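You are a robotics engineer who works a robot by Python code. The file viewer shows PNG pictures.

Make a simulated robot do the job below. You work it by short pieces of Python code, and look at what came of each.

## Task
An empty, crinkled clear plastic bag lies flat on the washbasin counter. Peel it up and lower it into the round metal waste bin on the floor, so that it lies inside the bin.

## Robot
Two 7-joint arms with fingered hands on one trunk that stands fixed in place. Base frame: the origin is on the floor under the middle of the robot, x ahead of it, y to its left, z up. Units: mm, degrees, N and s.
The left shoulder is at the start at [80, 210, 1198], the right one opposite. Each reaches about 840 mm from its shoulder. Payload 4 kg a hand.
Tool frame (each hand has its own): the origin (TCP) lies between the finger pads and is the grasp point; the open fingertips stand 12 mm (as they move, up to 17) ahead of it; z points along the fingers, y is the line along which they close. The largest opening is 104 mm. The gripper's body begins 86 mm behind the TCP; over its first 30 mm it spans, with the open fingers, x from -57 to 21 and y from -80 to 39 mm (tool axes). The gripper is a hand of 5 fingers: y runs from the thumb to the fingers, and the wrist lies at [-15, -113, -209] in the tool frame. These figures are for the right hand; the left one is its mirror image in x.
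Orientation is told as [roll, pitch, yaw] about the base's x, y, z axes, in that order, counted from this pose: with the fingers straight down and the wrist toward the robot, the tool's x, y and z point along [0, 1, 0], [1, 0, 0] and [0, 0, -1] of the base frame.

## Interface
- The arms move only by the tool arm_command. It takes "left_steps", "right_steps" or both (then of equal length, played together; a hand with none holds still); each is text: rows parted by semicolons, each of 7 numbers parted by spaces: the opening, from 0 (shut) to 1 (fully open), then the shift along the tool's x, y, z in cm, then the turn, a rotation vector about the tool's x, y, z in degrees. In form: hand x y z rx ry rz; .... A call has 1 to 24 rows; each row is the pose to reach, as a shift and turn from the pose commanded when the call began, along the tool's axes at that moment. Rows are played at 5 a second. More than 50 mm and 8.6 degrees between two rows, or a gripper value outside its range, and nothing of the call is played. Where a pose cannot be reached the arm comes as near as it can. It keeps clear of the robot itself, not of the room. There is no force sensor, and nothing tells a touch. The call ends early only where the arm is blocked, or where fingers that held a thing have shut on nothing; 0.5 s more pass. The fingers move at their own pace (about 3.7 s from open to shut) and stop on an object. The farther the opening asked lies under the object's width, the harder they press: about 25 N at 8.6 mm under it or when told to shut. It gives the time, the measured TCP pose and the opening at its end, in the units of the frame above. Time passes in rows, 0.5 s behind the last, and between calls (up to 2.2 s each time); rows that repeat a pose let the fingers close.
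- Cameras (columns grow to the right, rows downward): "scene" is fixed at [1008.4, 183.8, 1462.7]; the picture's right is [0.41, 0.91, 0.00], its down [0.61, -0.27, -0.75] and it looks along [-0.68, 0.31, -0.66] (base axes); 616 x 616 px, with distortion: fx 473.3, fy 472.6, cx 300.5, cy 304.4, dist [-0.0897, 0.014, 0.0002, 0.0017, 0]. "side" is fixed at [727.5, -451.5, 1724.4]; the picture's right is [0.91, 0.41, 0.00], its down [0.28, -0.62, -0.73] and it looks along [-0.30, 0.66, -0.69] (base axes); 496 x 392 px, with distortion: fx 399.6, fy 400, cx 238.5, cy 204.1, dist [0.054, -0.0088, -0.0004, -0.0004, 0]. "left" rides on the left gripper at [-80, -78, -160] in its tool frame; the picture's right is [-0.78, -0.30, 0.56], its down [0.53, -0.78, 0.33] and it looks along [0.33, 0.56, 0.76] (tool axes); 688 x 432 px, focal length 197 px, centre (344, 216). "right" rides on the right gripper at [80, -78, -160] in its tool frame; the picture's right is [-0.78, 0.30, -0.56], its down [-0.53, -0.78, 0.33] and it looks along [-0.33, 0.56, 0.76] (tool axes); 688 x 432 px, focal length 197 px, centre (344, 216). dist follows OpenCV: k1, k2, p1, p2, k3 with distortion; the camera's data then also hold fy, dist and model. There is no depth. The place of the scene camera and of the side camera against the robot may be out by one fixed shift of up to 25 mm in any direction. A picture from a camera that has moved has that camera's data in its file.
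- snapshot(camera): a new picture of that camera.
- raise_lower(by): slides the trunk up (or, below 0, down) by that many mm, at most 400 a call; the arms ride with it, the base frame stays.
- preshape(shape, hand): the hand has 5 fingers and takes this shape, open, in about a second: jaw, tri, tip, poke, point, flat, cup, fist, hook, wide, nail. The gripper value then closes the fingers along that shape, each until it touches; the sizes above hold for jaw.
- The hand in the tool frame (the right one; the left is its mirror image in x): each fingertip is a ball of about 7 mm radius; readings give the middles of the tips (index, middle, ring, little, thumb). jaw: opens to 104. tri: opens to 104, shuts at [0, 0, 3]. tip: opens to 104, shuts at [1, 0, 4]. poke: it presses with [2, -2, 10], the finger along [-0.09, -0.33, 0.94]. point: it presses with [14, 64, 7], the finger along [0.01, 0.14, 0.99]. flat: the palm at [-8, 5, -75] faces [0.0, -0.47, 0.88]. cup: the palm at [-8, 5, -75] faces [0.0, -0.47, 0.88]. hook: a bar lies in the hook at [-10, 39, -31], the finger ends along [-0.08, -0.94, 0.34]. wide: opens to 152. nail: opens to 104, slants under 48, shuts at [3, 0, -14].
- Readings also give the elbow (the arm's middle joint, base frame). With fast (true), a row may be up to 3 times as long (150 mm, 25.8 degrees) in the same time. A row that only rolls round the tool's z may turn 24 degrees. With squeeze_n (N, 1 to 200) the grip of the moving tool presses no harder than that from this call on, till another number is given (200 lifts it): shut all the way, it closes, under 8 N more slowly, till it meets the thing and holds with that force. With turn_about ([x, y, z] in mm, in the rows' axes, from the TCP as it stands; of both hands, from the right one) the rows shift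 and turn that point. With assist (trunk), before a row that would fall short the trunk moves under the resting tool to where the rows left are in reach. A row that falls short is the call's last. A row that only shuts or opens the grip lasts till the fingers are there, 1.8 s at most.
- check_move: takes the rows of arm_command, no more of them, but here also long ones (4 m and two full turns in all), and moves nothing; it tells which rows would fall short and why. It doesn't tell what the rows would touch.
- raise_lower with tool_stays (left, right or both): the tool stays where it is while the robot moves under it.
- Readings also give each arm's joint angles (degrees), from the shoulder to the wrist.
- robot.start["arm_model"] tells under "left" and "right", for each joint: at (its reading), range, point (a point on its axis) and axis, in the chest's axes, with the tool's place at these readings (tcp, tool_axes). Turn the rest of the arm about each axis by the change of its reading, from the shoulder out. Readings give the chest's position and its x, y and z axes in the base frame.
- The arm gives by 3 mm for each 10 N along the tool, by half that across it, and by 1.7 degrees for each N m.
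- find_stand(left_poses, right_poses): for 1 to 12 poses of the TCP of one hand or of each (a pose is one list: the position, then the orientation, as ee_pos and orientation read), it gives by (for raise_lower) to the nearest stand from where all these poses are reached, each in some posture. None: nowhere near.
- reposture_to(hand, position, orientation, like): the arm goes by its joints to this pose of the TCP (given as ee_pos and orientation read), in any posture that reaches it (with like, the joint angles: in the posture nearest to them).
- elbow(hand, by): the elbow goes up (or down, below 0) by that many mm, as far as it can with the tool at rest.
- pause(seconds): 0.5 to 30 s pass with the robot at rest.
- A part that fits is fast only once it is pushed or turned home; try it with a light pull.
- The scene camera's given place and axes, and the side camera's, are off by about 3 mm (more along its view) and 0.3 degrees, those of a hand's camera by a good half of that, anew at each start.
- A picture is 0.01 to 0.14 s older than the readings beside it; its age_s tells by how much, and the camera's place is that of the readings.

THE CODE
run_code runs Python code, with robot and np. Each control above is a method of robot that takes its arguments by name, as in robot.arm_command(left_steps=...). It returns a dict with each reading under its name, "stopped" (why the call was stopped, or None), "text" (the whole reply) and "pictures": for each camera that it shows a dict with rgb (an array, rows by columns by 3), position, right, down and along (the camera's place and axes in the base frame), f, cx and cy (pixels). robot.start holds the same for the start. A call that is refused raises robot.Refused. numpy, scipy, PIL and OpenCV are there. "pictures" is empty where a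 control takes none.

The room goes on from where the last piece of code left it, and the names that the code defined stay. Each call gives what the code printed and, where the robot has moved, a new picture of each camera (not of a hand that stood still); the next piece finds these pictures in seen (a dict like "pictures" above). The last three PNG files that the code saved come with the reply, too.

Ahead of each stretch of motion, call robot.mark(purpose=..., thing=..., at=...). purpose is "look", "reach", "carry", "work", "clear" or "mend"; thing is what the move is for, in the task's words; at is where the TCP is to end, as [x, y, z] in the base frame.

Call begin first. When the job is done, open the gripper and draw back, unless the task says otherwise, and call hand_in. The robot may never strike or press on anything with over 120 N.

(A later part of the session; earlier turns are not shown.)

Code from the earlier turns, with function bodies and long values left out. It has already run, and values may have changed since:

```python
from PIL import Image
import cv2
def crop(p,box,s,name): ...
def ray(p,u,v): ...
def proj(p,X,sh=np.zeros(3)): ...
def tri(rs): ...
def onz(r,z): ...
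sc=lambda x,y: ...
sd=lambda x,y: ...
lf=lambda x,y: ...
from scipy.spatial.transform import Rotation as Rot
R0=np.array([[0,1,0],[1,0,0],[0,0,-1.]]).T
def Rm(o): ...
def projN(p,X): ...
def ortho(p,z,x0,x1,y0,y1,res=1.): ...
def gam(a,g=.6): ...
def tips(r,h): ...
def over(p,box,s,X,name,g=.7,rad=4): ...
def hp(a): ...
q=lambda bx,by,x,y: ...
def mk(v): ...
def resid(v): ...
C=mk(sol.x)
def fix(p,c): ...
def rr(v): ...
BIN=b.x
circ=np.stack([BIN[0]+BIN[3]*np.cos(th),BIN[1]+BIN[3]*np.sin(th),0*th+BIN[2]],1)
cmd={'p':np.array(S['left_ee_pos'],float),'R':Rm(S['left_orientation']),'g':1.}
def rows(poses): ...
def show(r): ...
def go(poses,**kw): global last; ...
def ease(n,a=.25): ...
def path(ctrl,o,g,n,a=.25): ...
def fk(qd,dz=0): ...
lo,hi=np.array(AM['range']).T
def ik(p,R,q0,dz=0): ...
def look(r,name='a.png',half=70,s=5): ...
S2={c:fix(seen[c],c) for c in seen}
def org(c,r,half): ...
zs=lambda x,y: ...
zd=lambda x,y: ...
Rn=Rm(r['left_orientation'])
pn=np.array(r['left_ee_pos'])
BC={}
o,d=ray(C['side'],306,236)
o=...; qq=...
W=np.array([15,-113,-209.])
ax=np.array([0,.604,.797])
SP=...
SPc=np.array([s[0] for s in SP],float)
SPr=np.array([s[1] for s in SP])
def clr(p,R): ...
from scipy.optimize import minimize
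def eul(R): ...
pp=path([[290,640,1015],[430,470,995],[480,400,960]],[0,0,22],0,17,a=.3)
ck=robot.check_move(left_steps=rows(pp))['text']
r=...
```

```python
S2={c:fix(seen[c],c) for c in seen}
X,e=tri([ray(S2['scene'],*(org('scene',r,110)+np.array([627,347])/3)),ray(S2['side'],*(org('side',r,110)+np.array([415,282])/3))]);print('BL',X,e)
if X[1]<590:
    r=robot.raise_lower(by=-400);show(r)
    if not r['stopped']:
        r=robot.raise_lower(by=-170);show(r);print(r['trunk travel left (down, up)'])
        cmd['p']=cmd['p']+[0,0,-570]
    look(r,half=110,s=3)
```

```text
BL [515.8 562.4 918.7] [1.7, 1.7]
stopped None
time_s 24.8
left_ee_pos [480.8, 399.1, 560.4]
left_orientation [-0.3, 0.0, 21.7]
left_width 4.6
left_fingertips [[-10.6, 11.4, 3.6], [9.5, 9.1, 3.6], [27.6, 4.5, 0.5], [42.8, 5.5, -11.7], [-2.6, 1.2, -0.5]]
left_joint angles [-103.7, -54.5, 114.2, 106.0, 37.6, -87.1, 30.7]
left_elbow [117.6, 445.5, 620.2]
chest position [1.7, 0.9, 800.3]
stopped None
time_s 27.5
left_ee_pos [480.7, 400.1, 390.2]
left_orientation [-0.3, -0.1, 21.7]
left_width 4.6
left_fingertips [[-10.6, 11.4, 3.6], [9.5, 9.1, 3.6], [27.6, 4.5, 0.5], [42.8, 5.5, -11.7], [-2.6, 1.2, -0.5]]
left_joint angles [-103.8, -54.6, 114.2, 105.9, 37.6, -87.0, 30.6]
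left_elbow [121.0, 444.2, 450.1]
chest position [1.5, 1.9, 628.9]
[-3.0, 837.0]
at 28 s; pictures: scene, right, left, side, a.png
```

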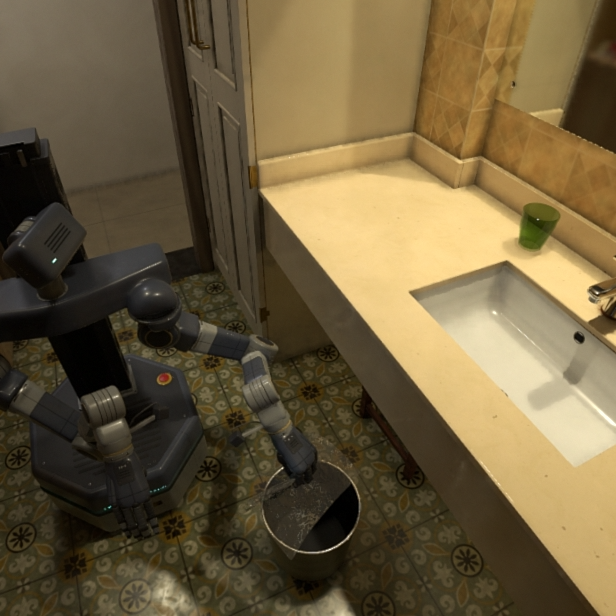

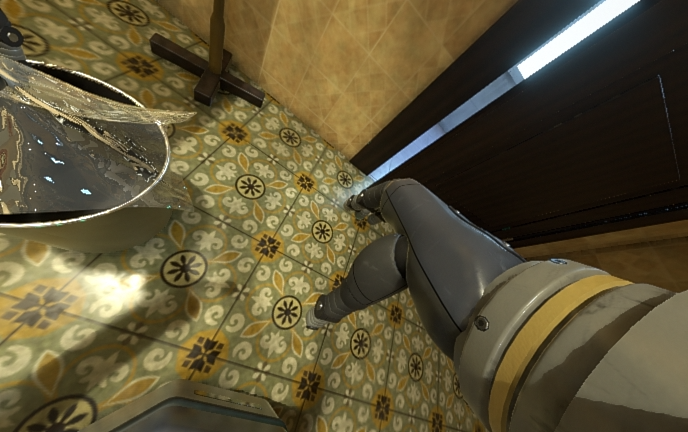

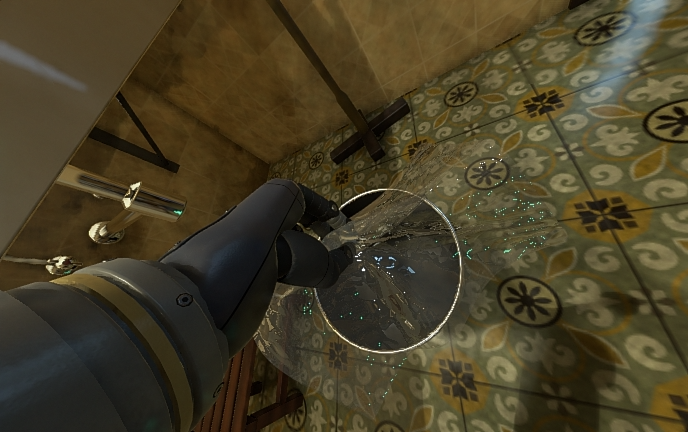

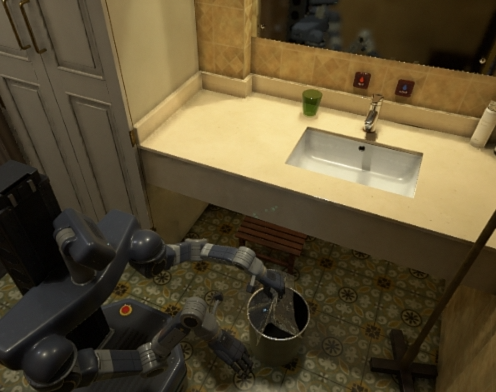

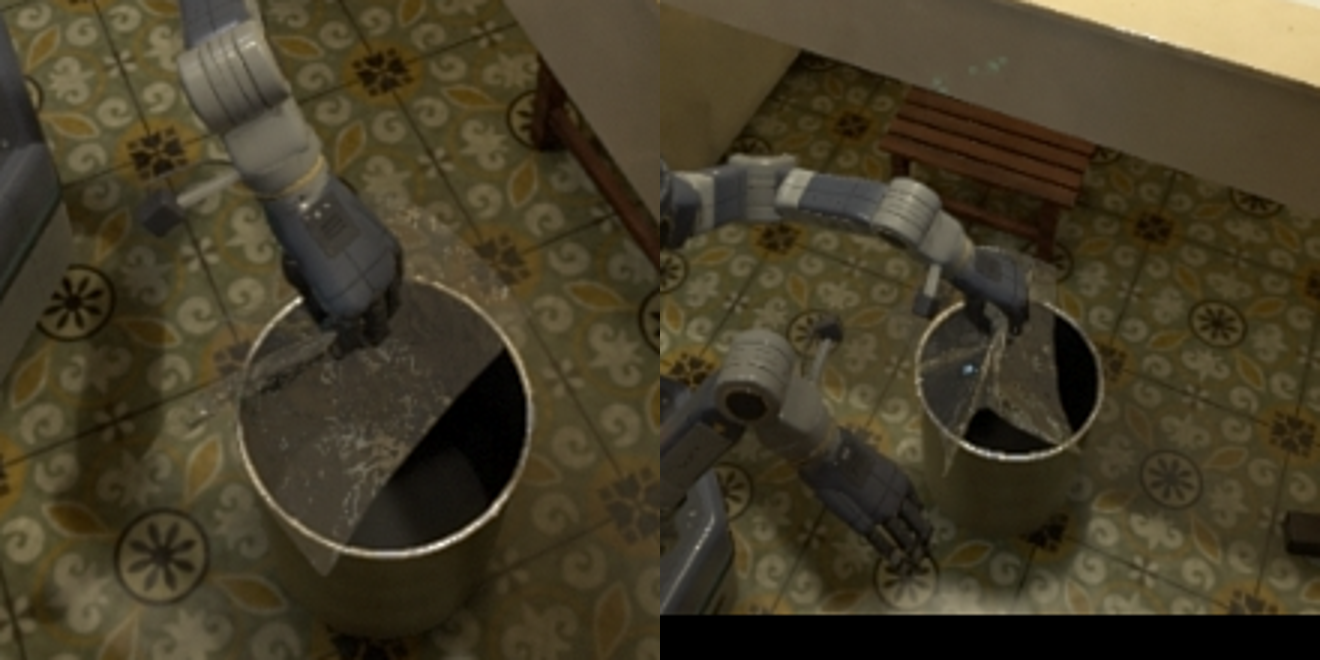

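```python
S3={c:fix(seen[c],c) for c in seen}
a=over(S3['left'],(290,170,490,370),4,circ,None,rad=3);bb=over(S3['right'],(0,40,200,240),4,circ,None,rad=3)
Image.fromarray(np.hstack([a,bb])).save('a.png')
from scipy.interpolate import PchipInterpolator
def way(keys,n,a=.25):
    K=np.array([[*cmd['p'],*eul(cmd['R']),cmd['g']]]+keys,float)
    L=np.r_[0,np.cumsum(np.linalg.norm(np.diff(K[:,:3],axis=0),axis=1))]
    f=PchipInterpolator(L/L[-1],K)
    return [(k[:3],Rm(k[3:6]),float(np.clip(k[6],0,1))) for k in f(ease(n,a))]
pp=way([[494,436,335,0,1,22,0],[495,438,260,0,3,22,0],[494,438,190,-2,6,22,0],[491,438,120,-5,8,23,0]],20)
print(robot.check_move(left_steps=rows(pp))['text'])
qq=np.array(r['left_joint angles'])
for p,R,g in pp:
    qq,er=ik(p,R,qq,-570);print(p.round(),qq.round(),round(er,1),clr(p,R).min().round(),clr(p,R).argmin())
```

```text
every row is in reach
left fingertips at the last pose, as now bent (base frame): [[505.0, 432.0, 115.0], [494.0, 449.0, 114.0], [483.0, 464.0, 117.0], [480.0, 480.0, 127.0], [493.0, 435.0, 121.0]]
[481. 401. 389.] [-104.  -55.  114.  105.   37.  -86.   30.] 0.0 124.0 8
[482. 406. 384.] [-104.  -54.  114.  104.   37.  -85.   30.] 0.0 122.0 8
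[485. 413. 377.] [-104.  -54.  113.  102.   37.  -84.   28.] 0.0 117.0 8
[488. 422. 367.] [-103.  -53.  113.  100.   37.  -82.   27.] 0.0 112.0 8
[492. 431. 353.] [-103.  -52.  112.   97.   36.  -79.   25.] 0.0 104.0 8
[494. 436. 336.] [-102.  -51.  111.   95.   36.  -77.   24.] 0.0 94.0 8
[494. 437. 319.] [-102.  -49.  110.   94.   34.  -75.   23.] 0.0 83.0 8
[495. 437. 300.] [-102.  -48.  109.   92.   33.  -72.   23.] 0.0 70.0 14
[495. 438. 280.] [-101.  -46.  107.   90.   32.  -70.   22.] 0.0 59.0 14
[495. 438. 261.] [-101.  -45.  106.   88.   31.  -68.   21.] 0.0 52.0 14
[495. 438. 242.] [-101.  -43.  106.   85.   31.  -66.   21.] 0.0 47.0 12
[495. 438. 223.] [-102.  -42.  105.   82.   31.  -63.   20.] 0.0 40.0 12
[494. 438. 205.] [-102.  -41.  105.   79.   31.  -61.   19.] 0.0 39.0 12
[494. 438. 186.] [-103.  -40.  105.   76.   32.  -58.   18.] 0.0 38.0 12
[493. 438. 167.] [-103.  -39.  104.   73.   33.  -56.   17.] 0.0 38.0 12
[493. 438. 150.] [-104.  -39.  104.   70.   33.  -53.   16.] 0.0 38.0 12
[492. 438. 137.] [-105.  -38.  104.   68.   34.  -51.   15.] 0.0 31.0 2
[491. 438. 128.] [-105.  -38.  105.   66.   34.  -50.   15.] 0.0 27.0 2
[491. 438. 122.] [-105.  -38.  105.   65.   35.  -49.   14.] 0.0 25.0 2
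[491. 438. 120.] [-105.  -38.  105.   64.   35.  -49.   14.] 0.0 24.0 2
at 28 s; pictures: scene, side, a.png
```

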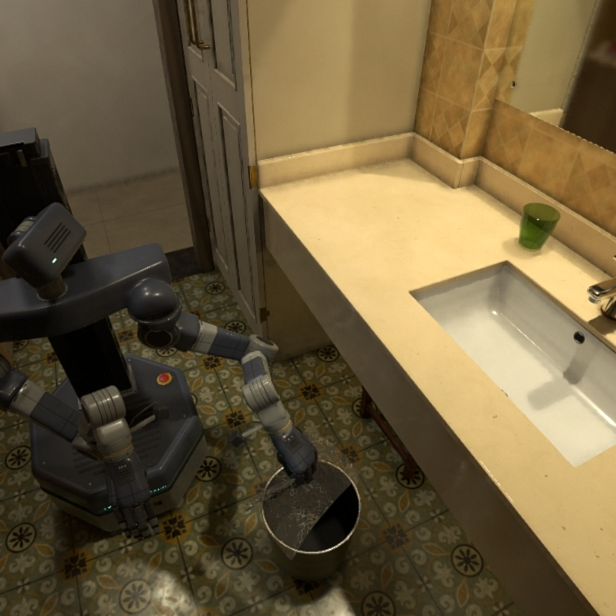

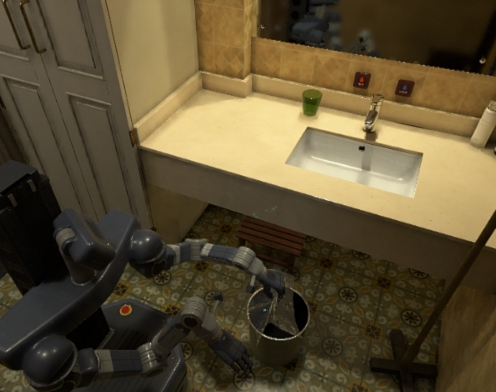

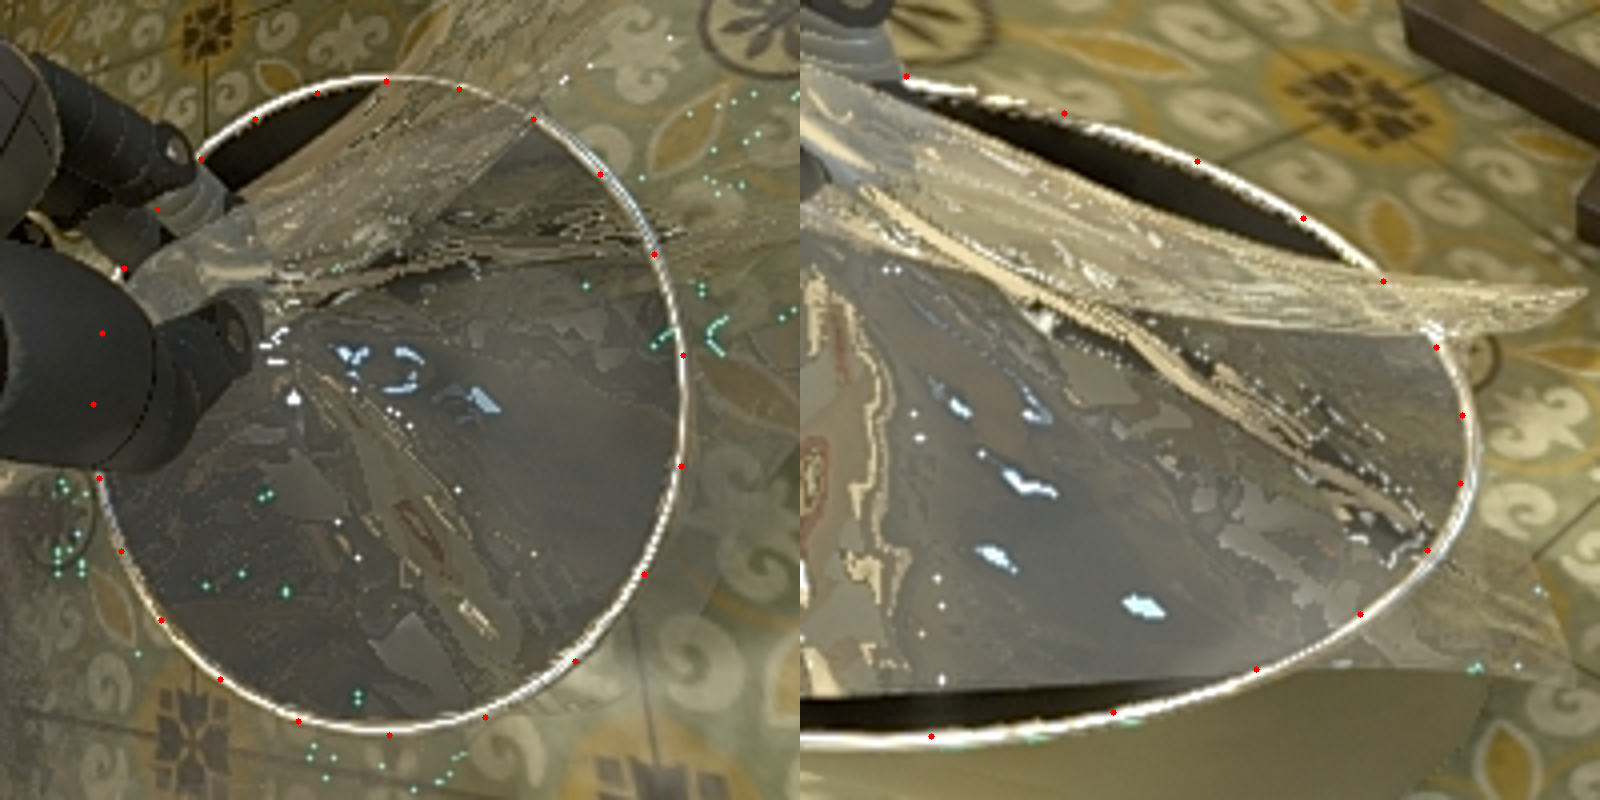

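```python
robot.mark(purpose='carry',thing='plastic bag',at=[491,438,120])
r=go(pp)
def binlook(name='a.png'):
    ps={c:fix(robot.snapshot(camera=c)['pictures'][c],c) for c in ('scene','side','right','left')}
    a=over(ps['scene'],(235,430,385,580),5,circ[::3],None,.65,2);b=over(ps['side'],(230,265,330,365),7,circ[::3],None,.65,2)
    b=cv2.resize(b,(750,750));c=over(ps['right'],(0,20,200,270),3,np.zeros((0,3)),None,.7)
    Image.fromarray(np.hstack([a,b,c])).save(name)
    over(ps['left'],(0,0,688,432),2,np.zeros((0,3)),'b.png',.75)
    return ps
ps=binlook()
```

```text
stopped None
time_s 32.2
left_ee_pos [488.8, 436.0, 120.1]
left_orientation [-4.9, 8.1, 23.0]
left_width 3.7
left_fingertips [[-9.9, 10.9, 4.5], [9.5, 9.1, 3.6], [27.6, 4.5, 0.5], [42.8, 5.5, -11.7], [-2.0, 1.0, -1.0]]
left_joint angles [-104.6, -37.4, 103.9, 65.3, 34.4, -49.1, 14.8]
left_elbow [104.5, 389.4, 386.2]
chest position [1.1, 1.5, 627.8]
at 32 s; pictures: scene, left, side, b.png
```

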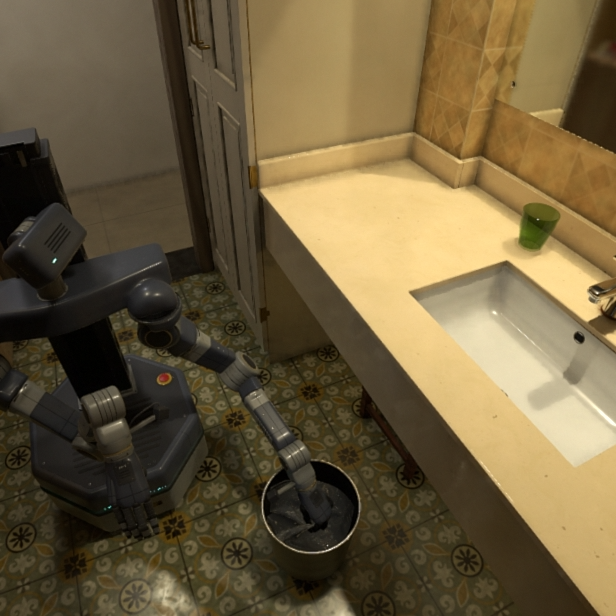

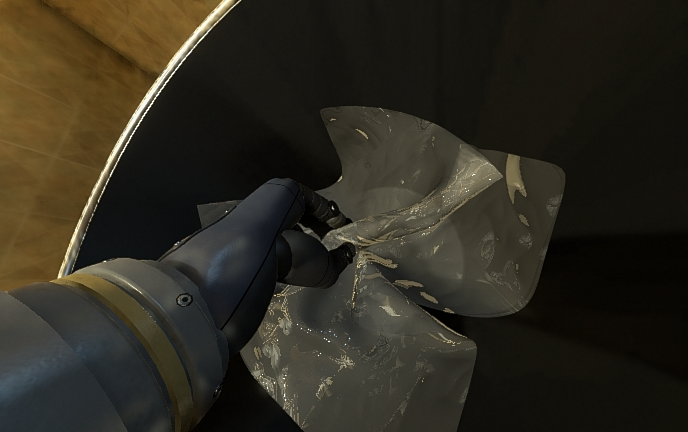

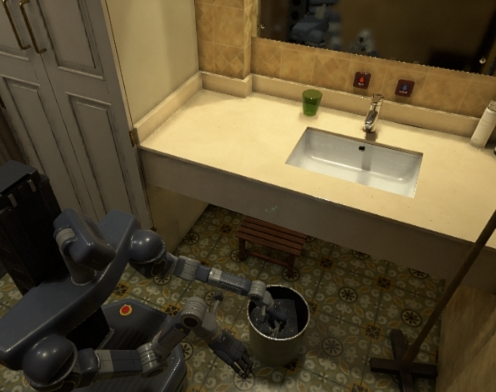

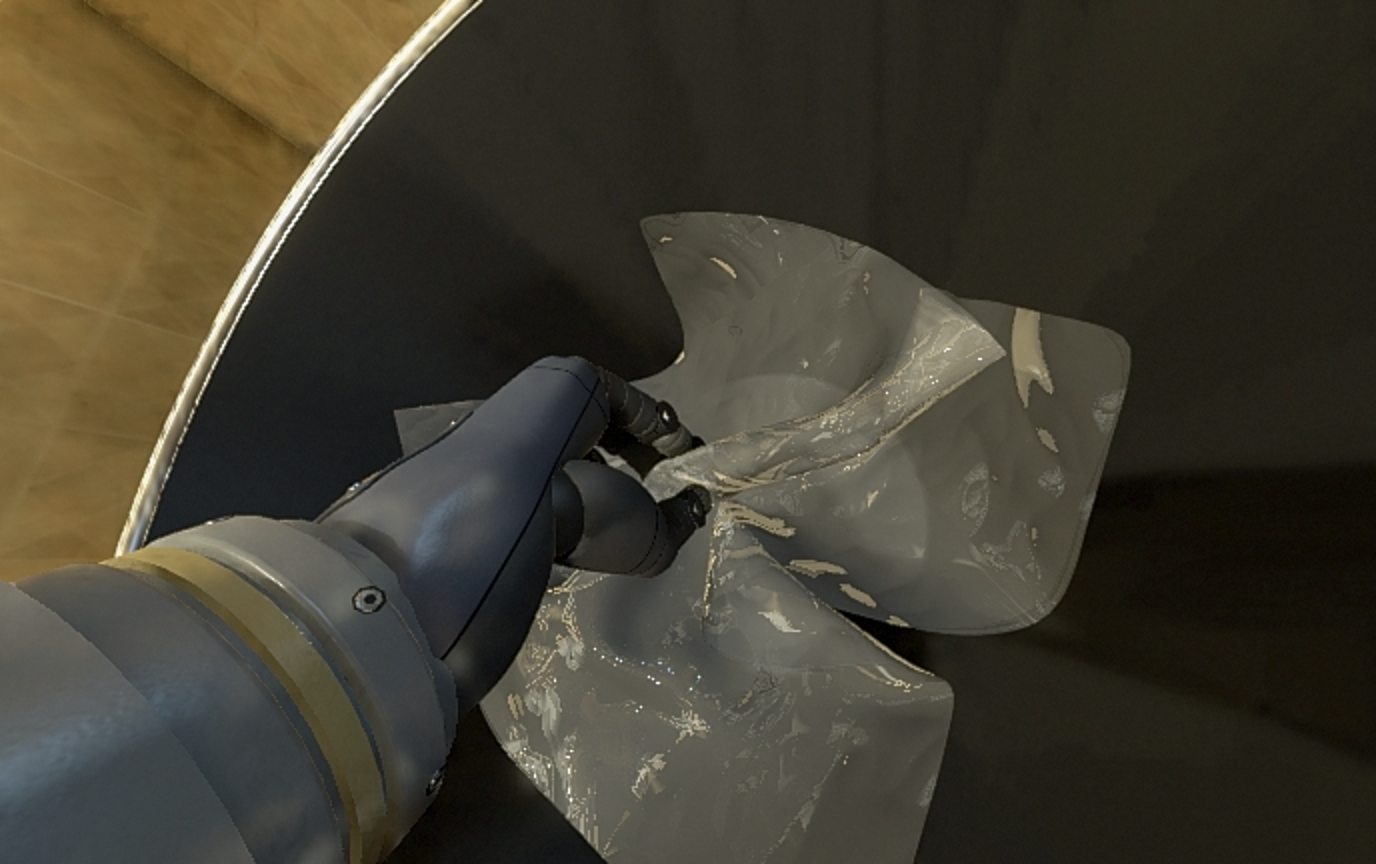

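```python
def onwall(rr_,rad=121):
    o,d=rr_;oc=o[:2]-BIN[:2];A=d[:2]@d[:2];B=oc@d[:2];Cc=oc@oc-rad**2
    return (o+d*(-B+np.sqrt(B*B-A*Cc))/A).round()
for uv in [(320,110),(197,205),(563,168),(502,176),(457,431),(380,431)]: print(uv,onwall(ray(ps['left'],*uv)))
a=over(ps['scene'],(245,440,375,570),7,circ[::3],None,.6,2);b=over(ps['side'],(235,270,325,360),10,circ[::3],None,.6,2)
Image.fromarray(np.hstack([a[:900],b])).save('c.png')
```

```text
(320, 110) [618. 439. 173.]
(197, 205) [534. 554. 201.]
(563, 168) [499. 318. 217.]
(502, 176) [519. 320. 171.]
(457, 431) [406. 360. 180.]
(380, 431) [382. 402. 155.]
at 32 s; pictures: c.png
```

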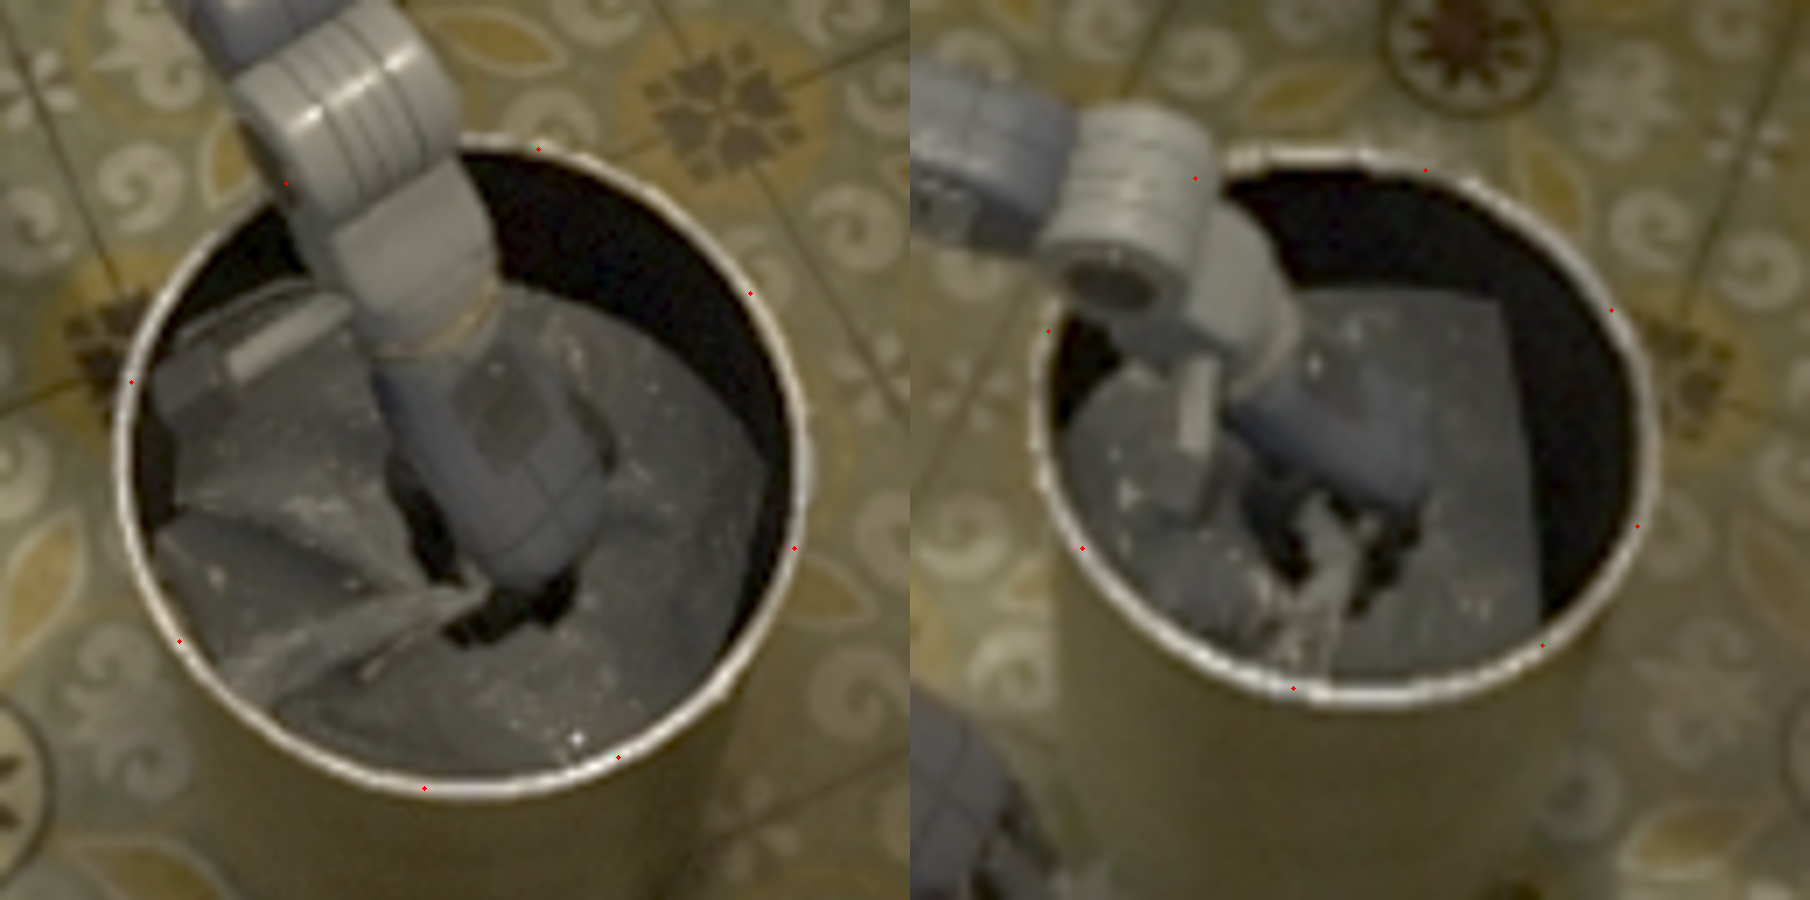

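```python
robot.mark(purpose='clear',thing='plastic bag',at=[491,438,120])
r=go([(cmd['p'].copy(),cmd['R'],g) for g in np.linspace(0,.6,11)[1:]])
def binlook():
    ps={c:fix(robot.snapshot(camera=c)['pictures'][c],c) for c in ('scene','side','left')}
    a=over(ps['scene'],(245,440,375,570),7,circ[::3],None,.6,2);b=over(ps['side'],(235,270,325,360),10,circ[::3],None,.6,2)
    Image.fromarray(np.hstack([a[:900],b])).save('c.png')
    over(ps['left'],(0,0,688,432),2,np.zeros((0,3)),'b.png',.75)
    return ps
ps=binlook()
```

```text
stopped None
time_s 36.4
left_ee_pos [489.0, 436.2, 120.0]
left_orientation [-4.9, 8.0, 23.0]
left_width 61.2
left_fingertips [[-5.6, 38.0, 4.3], [11.3, 38.6, 4.6], [27.9, 38.8, 0.0], [42.3, 41.2, -12.8], [0.0, -38.7, 3.4]]
left_joint angles [-104.6, -37.4, 103.9, 65.2, 34.4, -49.1, 14.8]
left_elbow [104.5, 389.4, 386.2]
chest position [1.1, 1.5, 627.8]
at 36 s; pictures: scene, left, side, c.png, b.png
```

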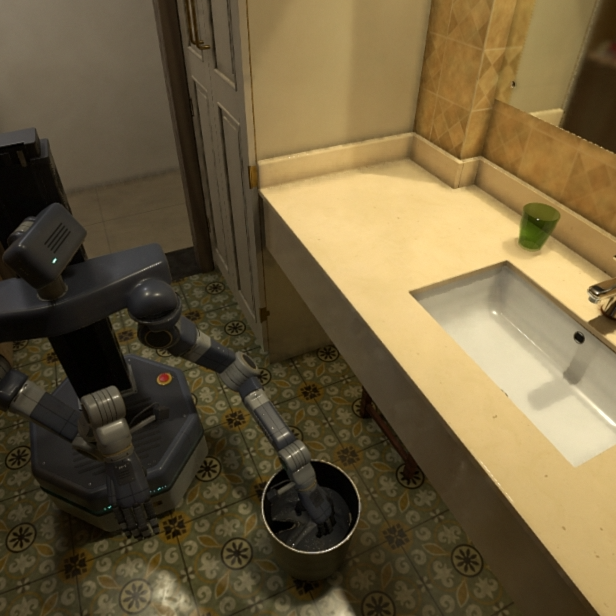

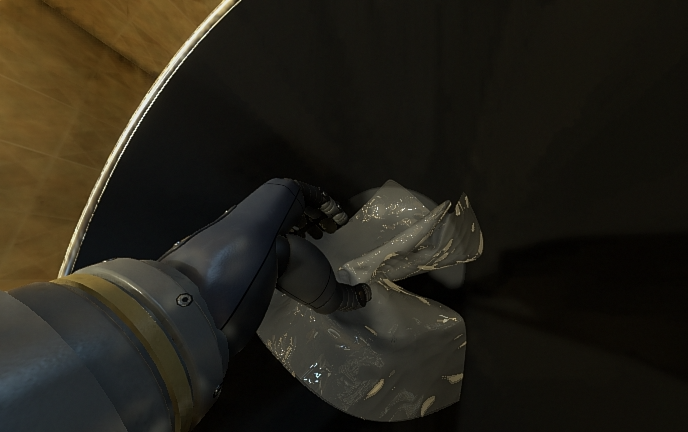

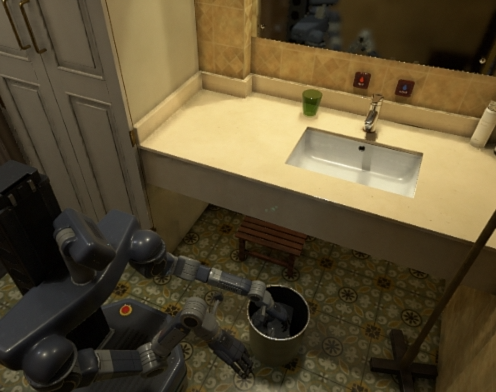

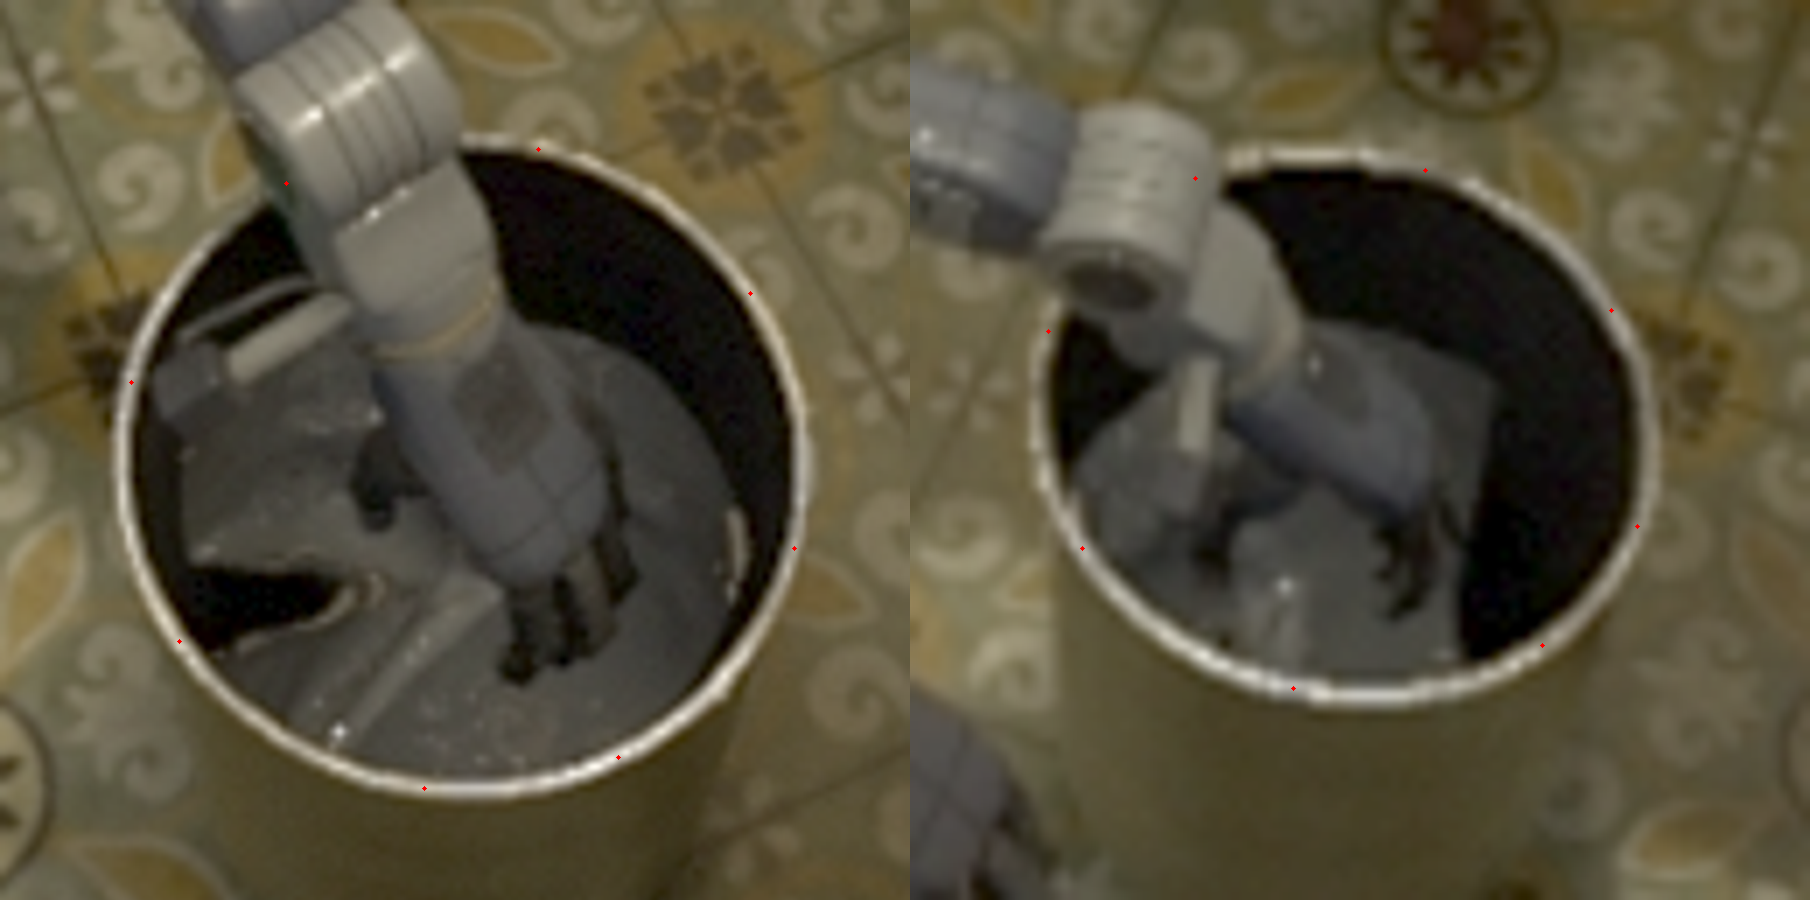

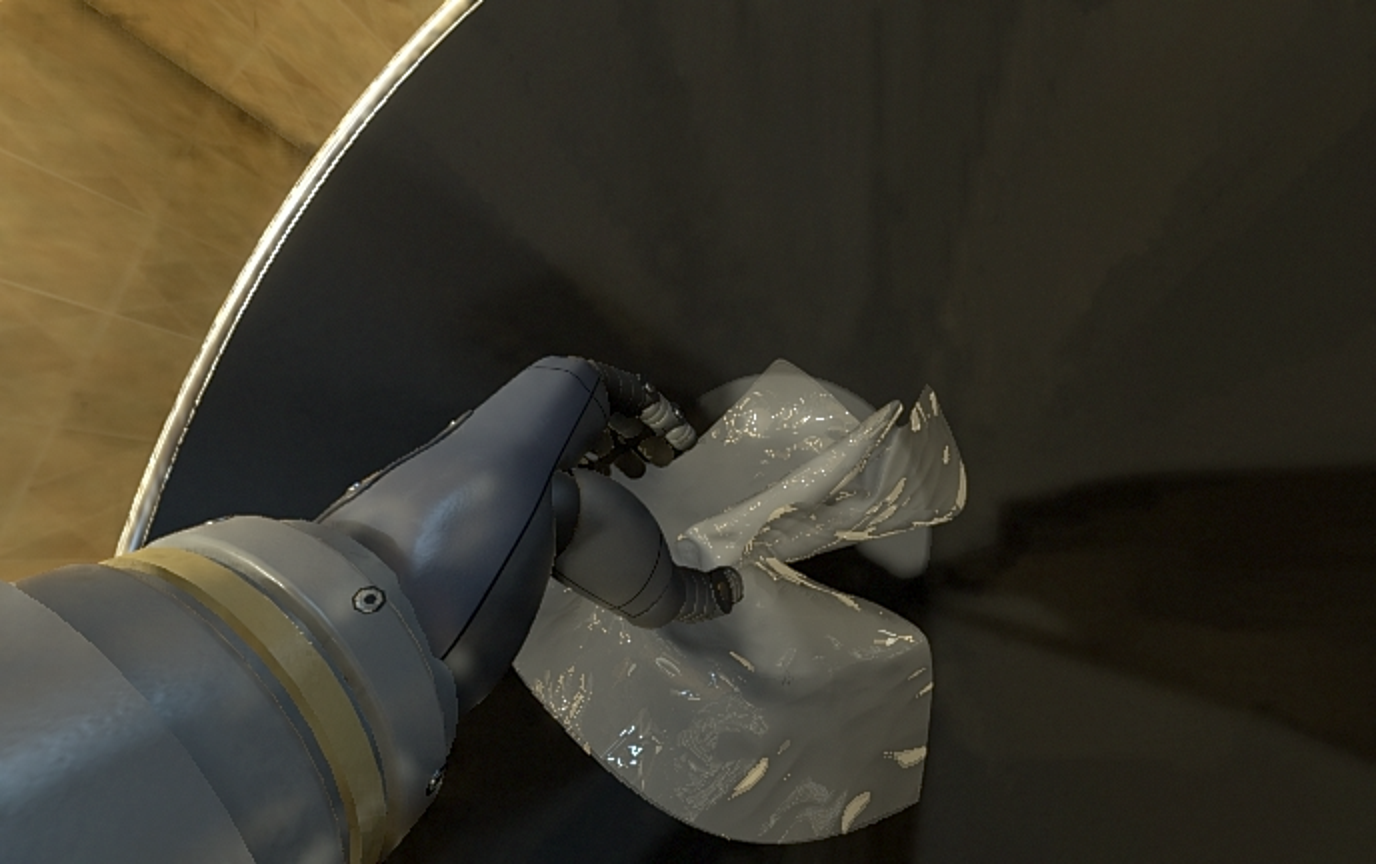

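```python
robot.mark(purpose='clear',thing='plastic bag',at=[460,400,450])
pp=way([[494,438,190,-2,6,22,.6],[495,438,270,0,3,22,.62],[490,432,350,0,1,22,.8],[460,400,450,0,0,20,1]],15)
ck=robot.check_move(left_steps=rows(pp))['text'];print(ck)
if ck.startswith('every row'):
    r=go(pp);ps=binlook()
```

```text
every row is in reach
left fingertips at the last pose, as now bent (base frame): [[497.0, 407.0, 446.0], [491.0, 422.0, 446.0], [486.0, 439.0, 450.0], [483.0, 453.0, 462.0], [423.0, 386.0, 447.0]]
stopped None
time_s 40.0
left_ee_pos [457.5, 400.0, 450.0]
left_orientation [0.1, 0.2, 20.3]
left_width 101.1
left_fingertips [[-6.3, 57.8, 2.4], [10.7, 59.3, 4.2], [28.2, 60.1, -0.4], [42.5, 57.1, -19.1], [-0.1, -59.2, 1.7]]
left_joint angles [-103.9, -62.3, 121.2, 109.3, 46.8, -95.2, 30.5]
left_elbow [126.6, 466.8, 481.5]
chest position [1.3, 1.1, 629.3]
at 40 s; pictures: scene, left, side, c.png, b.png
```

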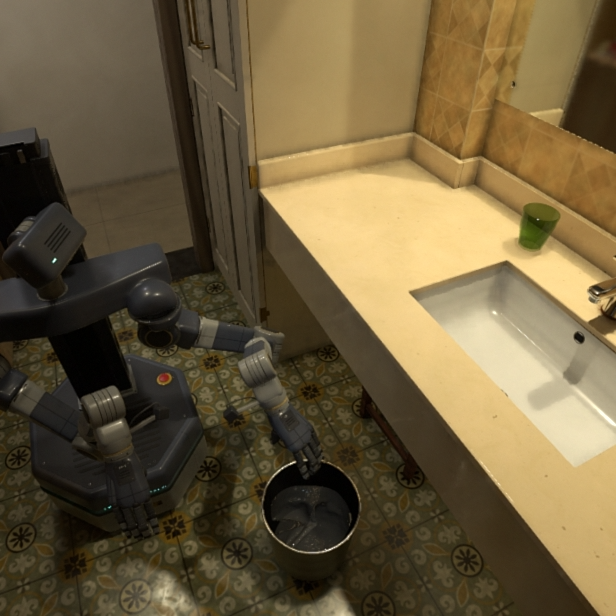

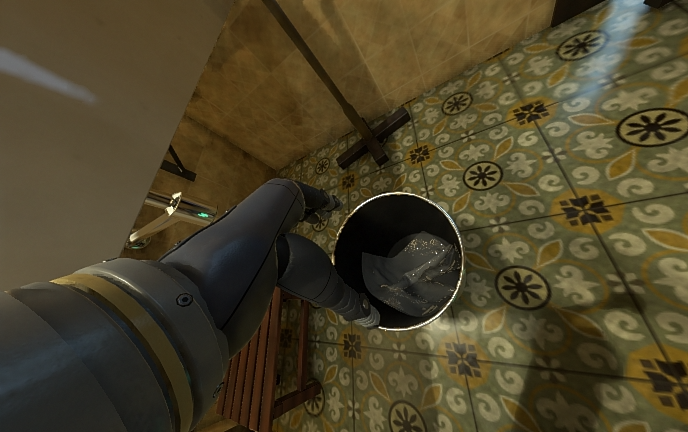

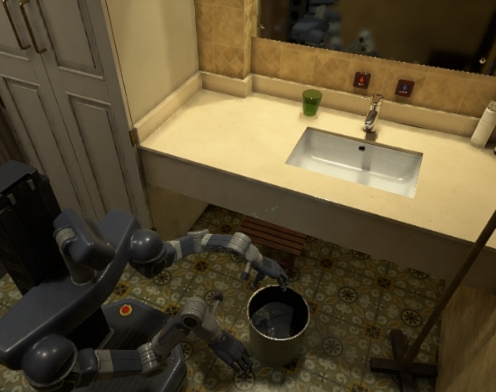

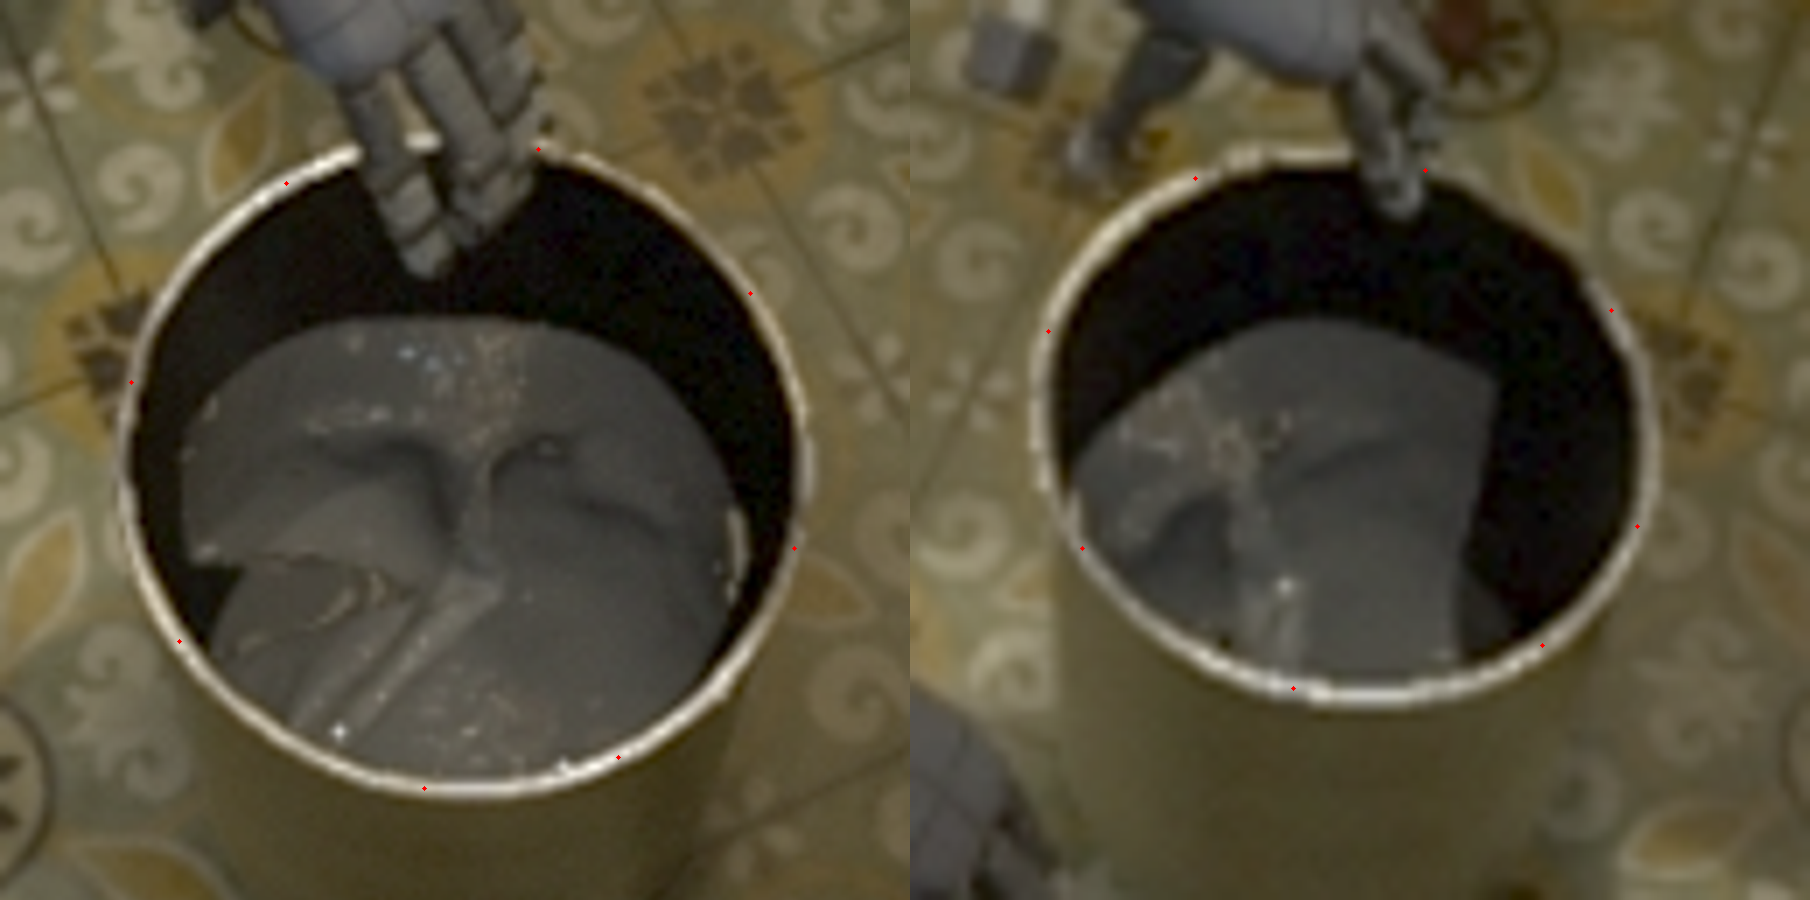

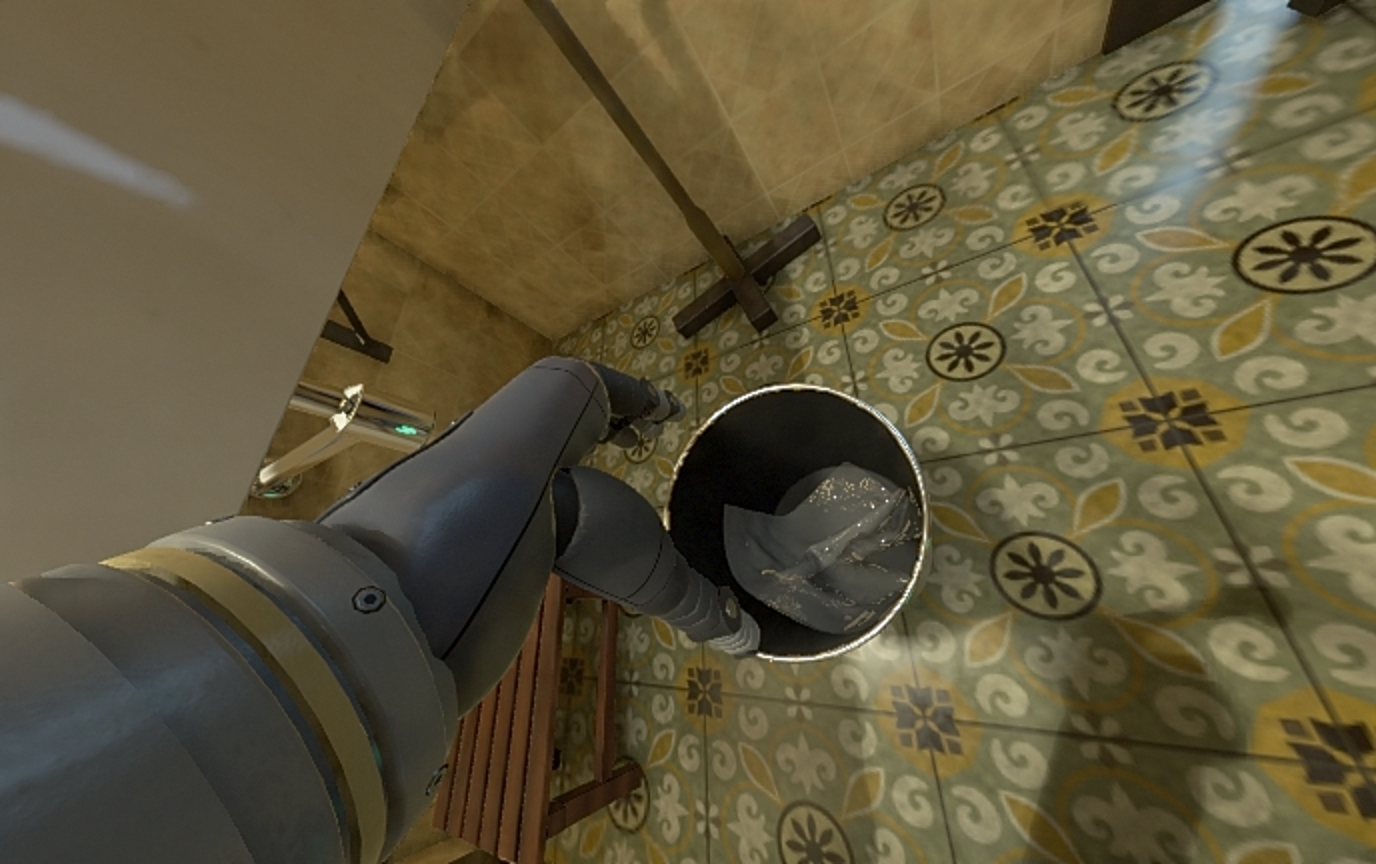

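Request:
hand_in()

```text
Handed in.
```

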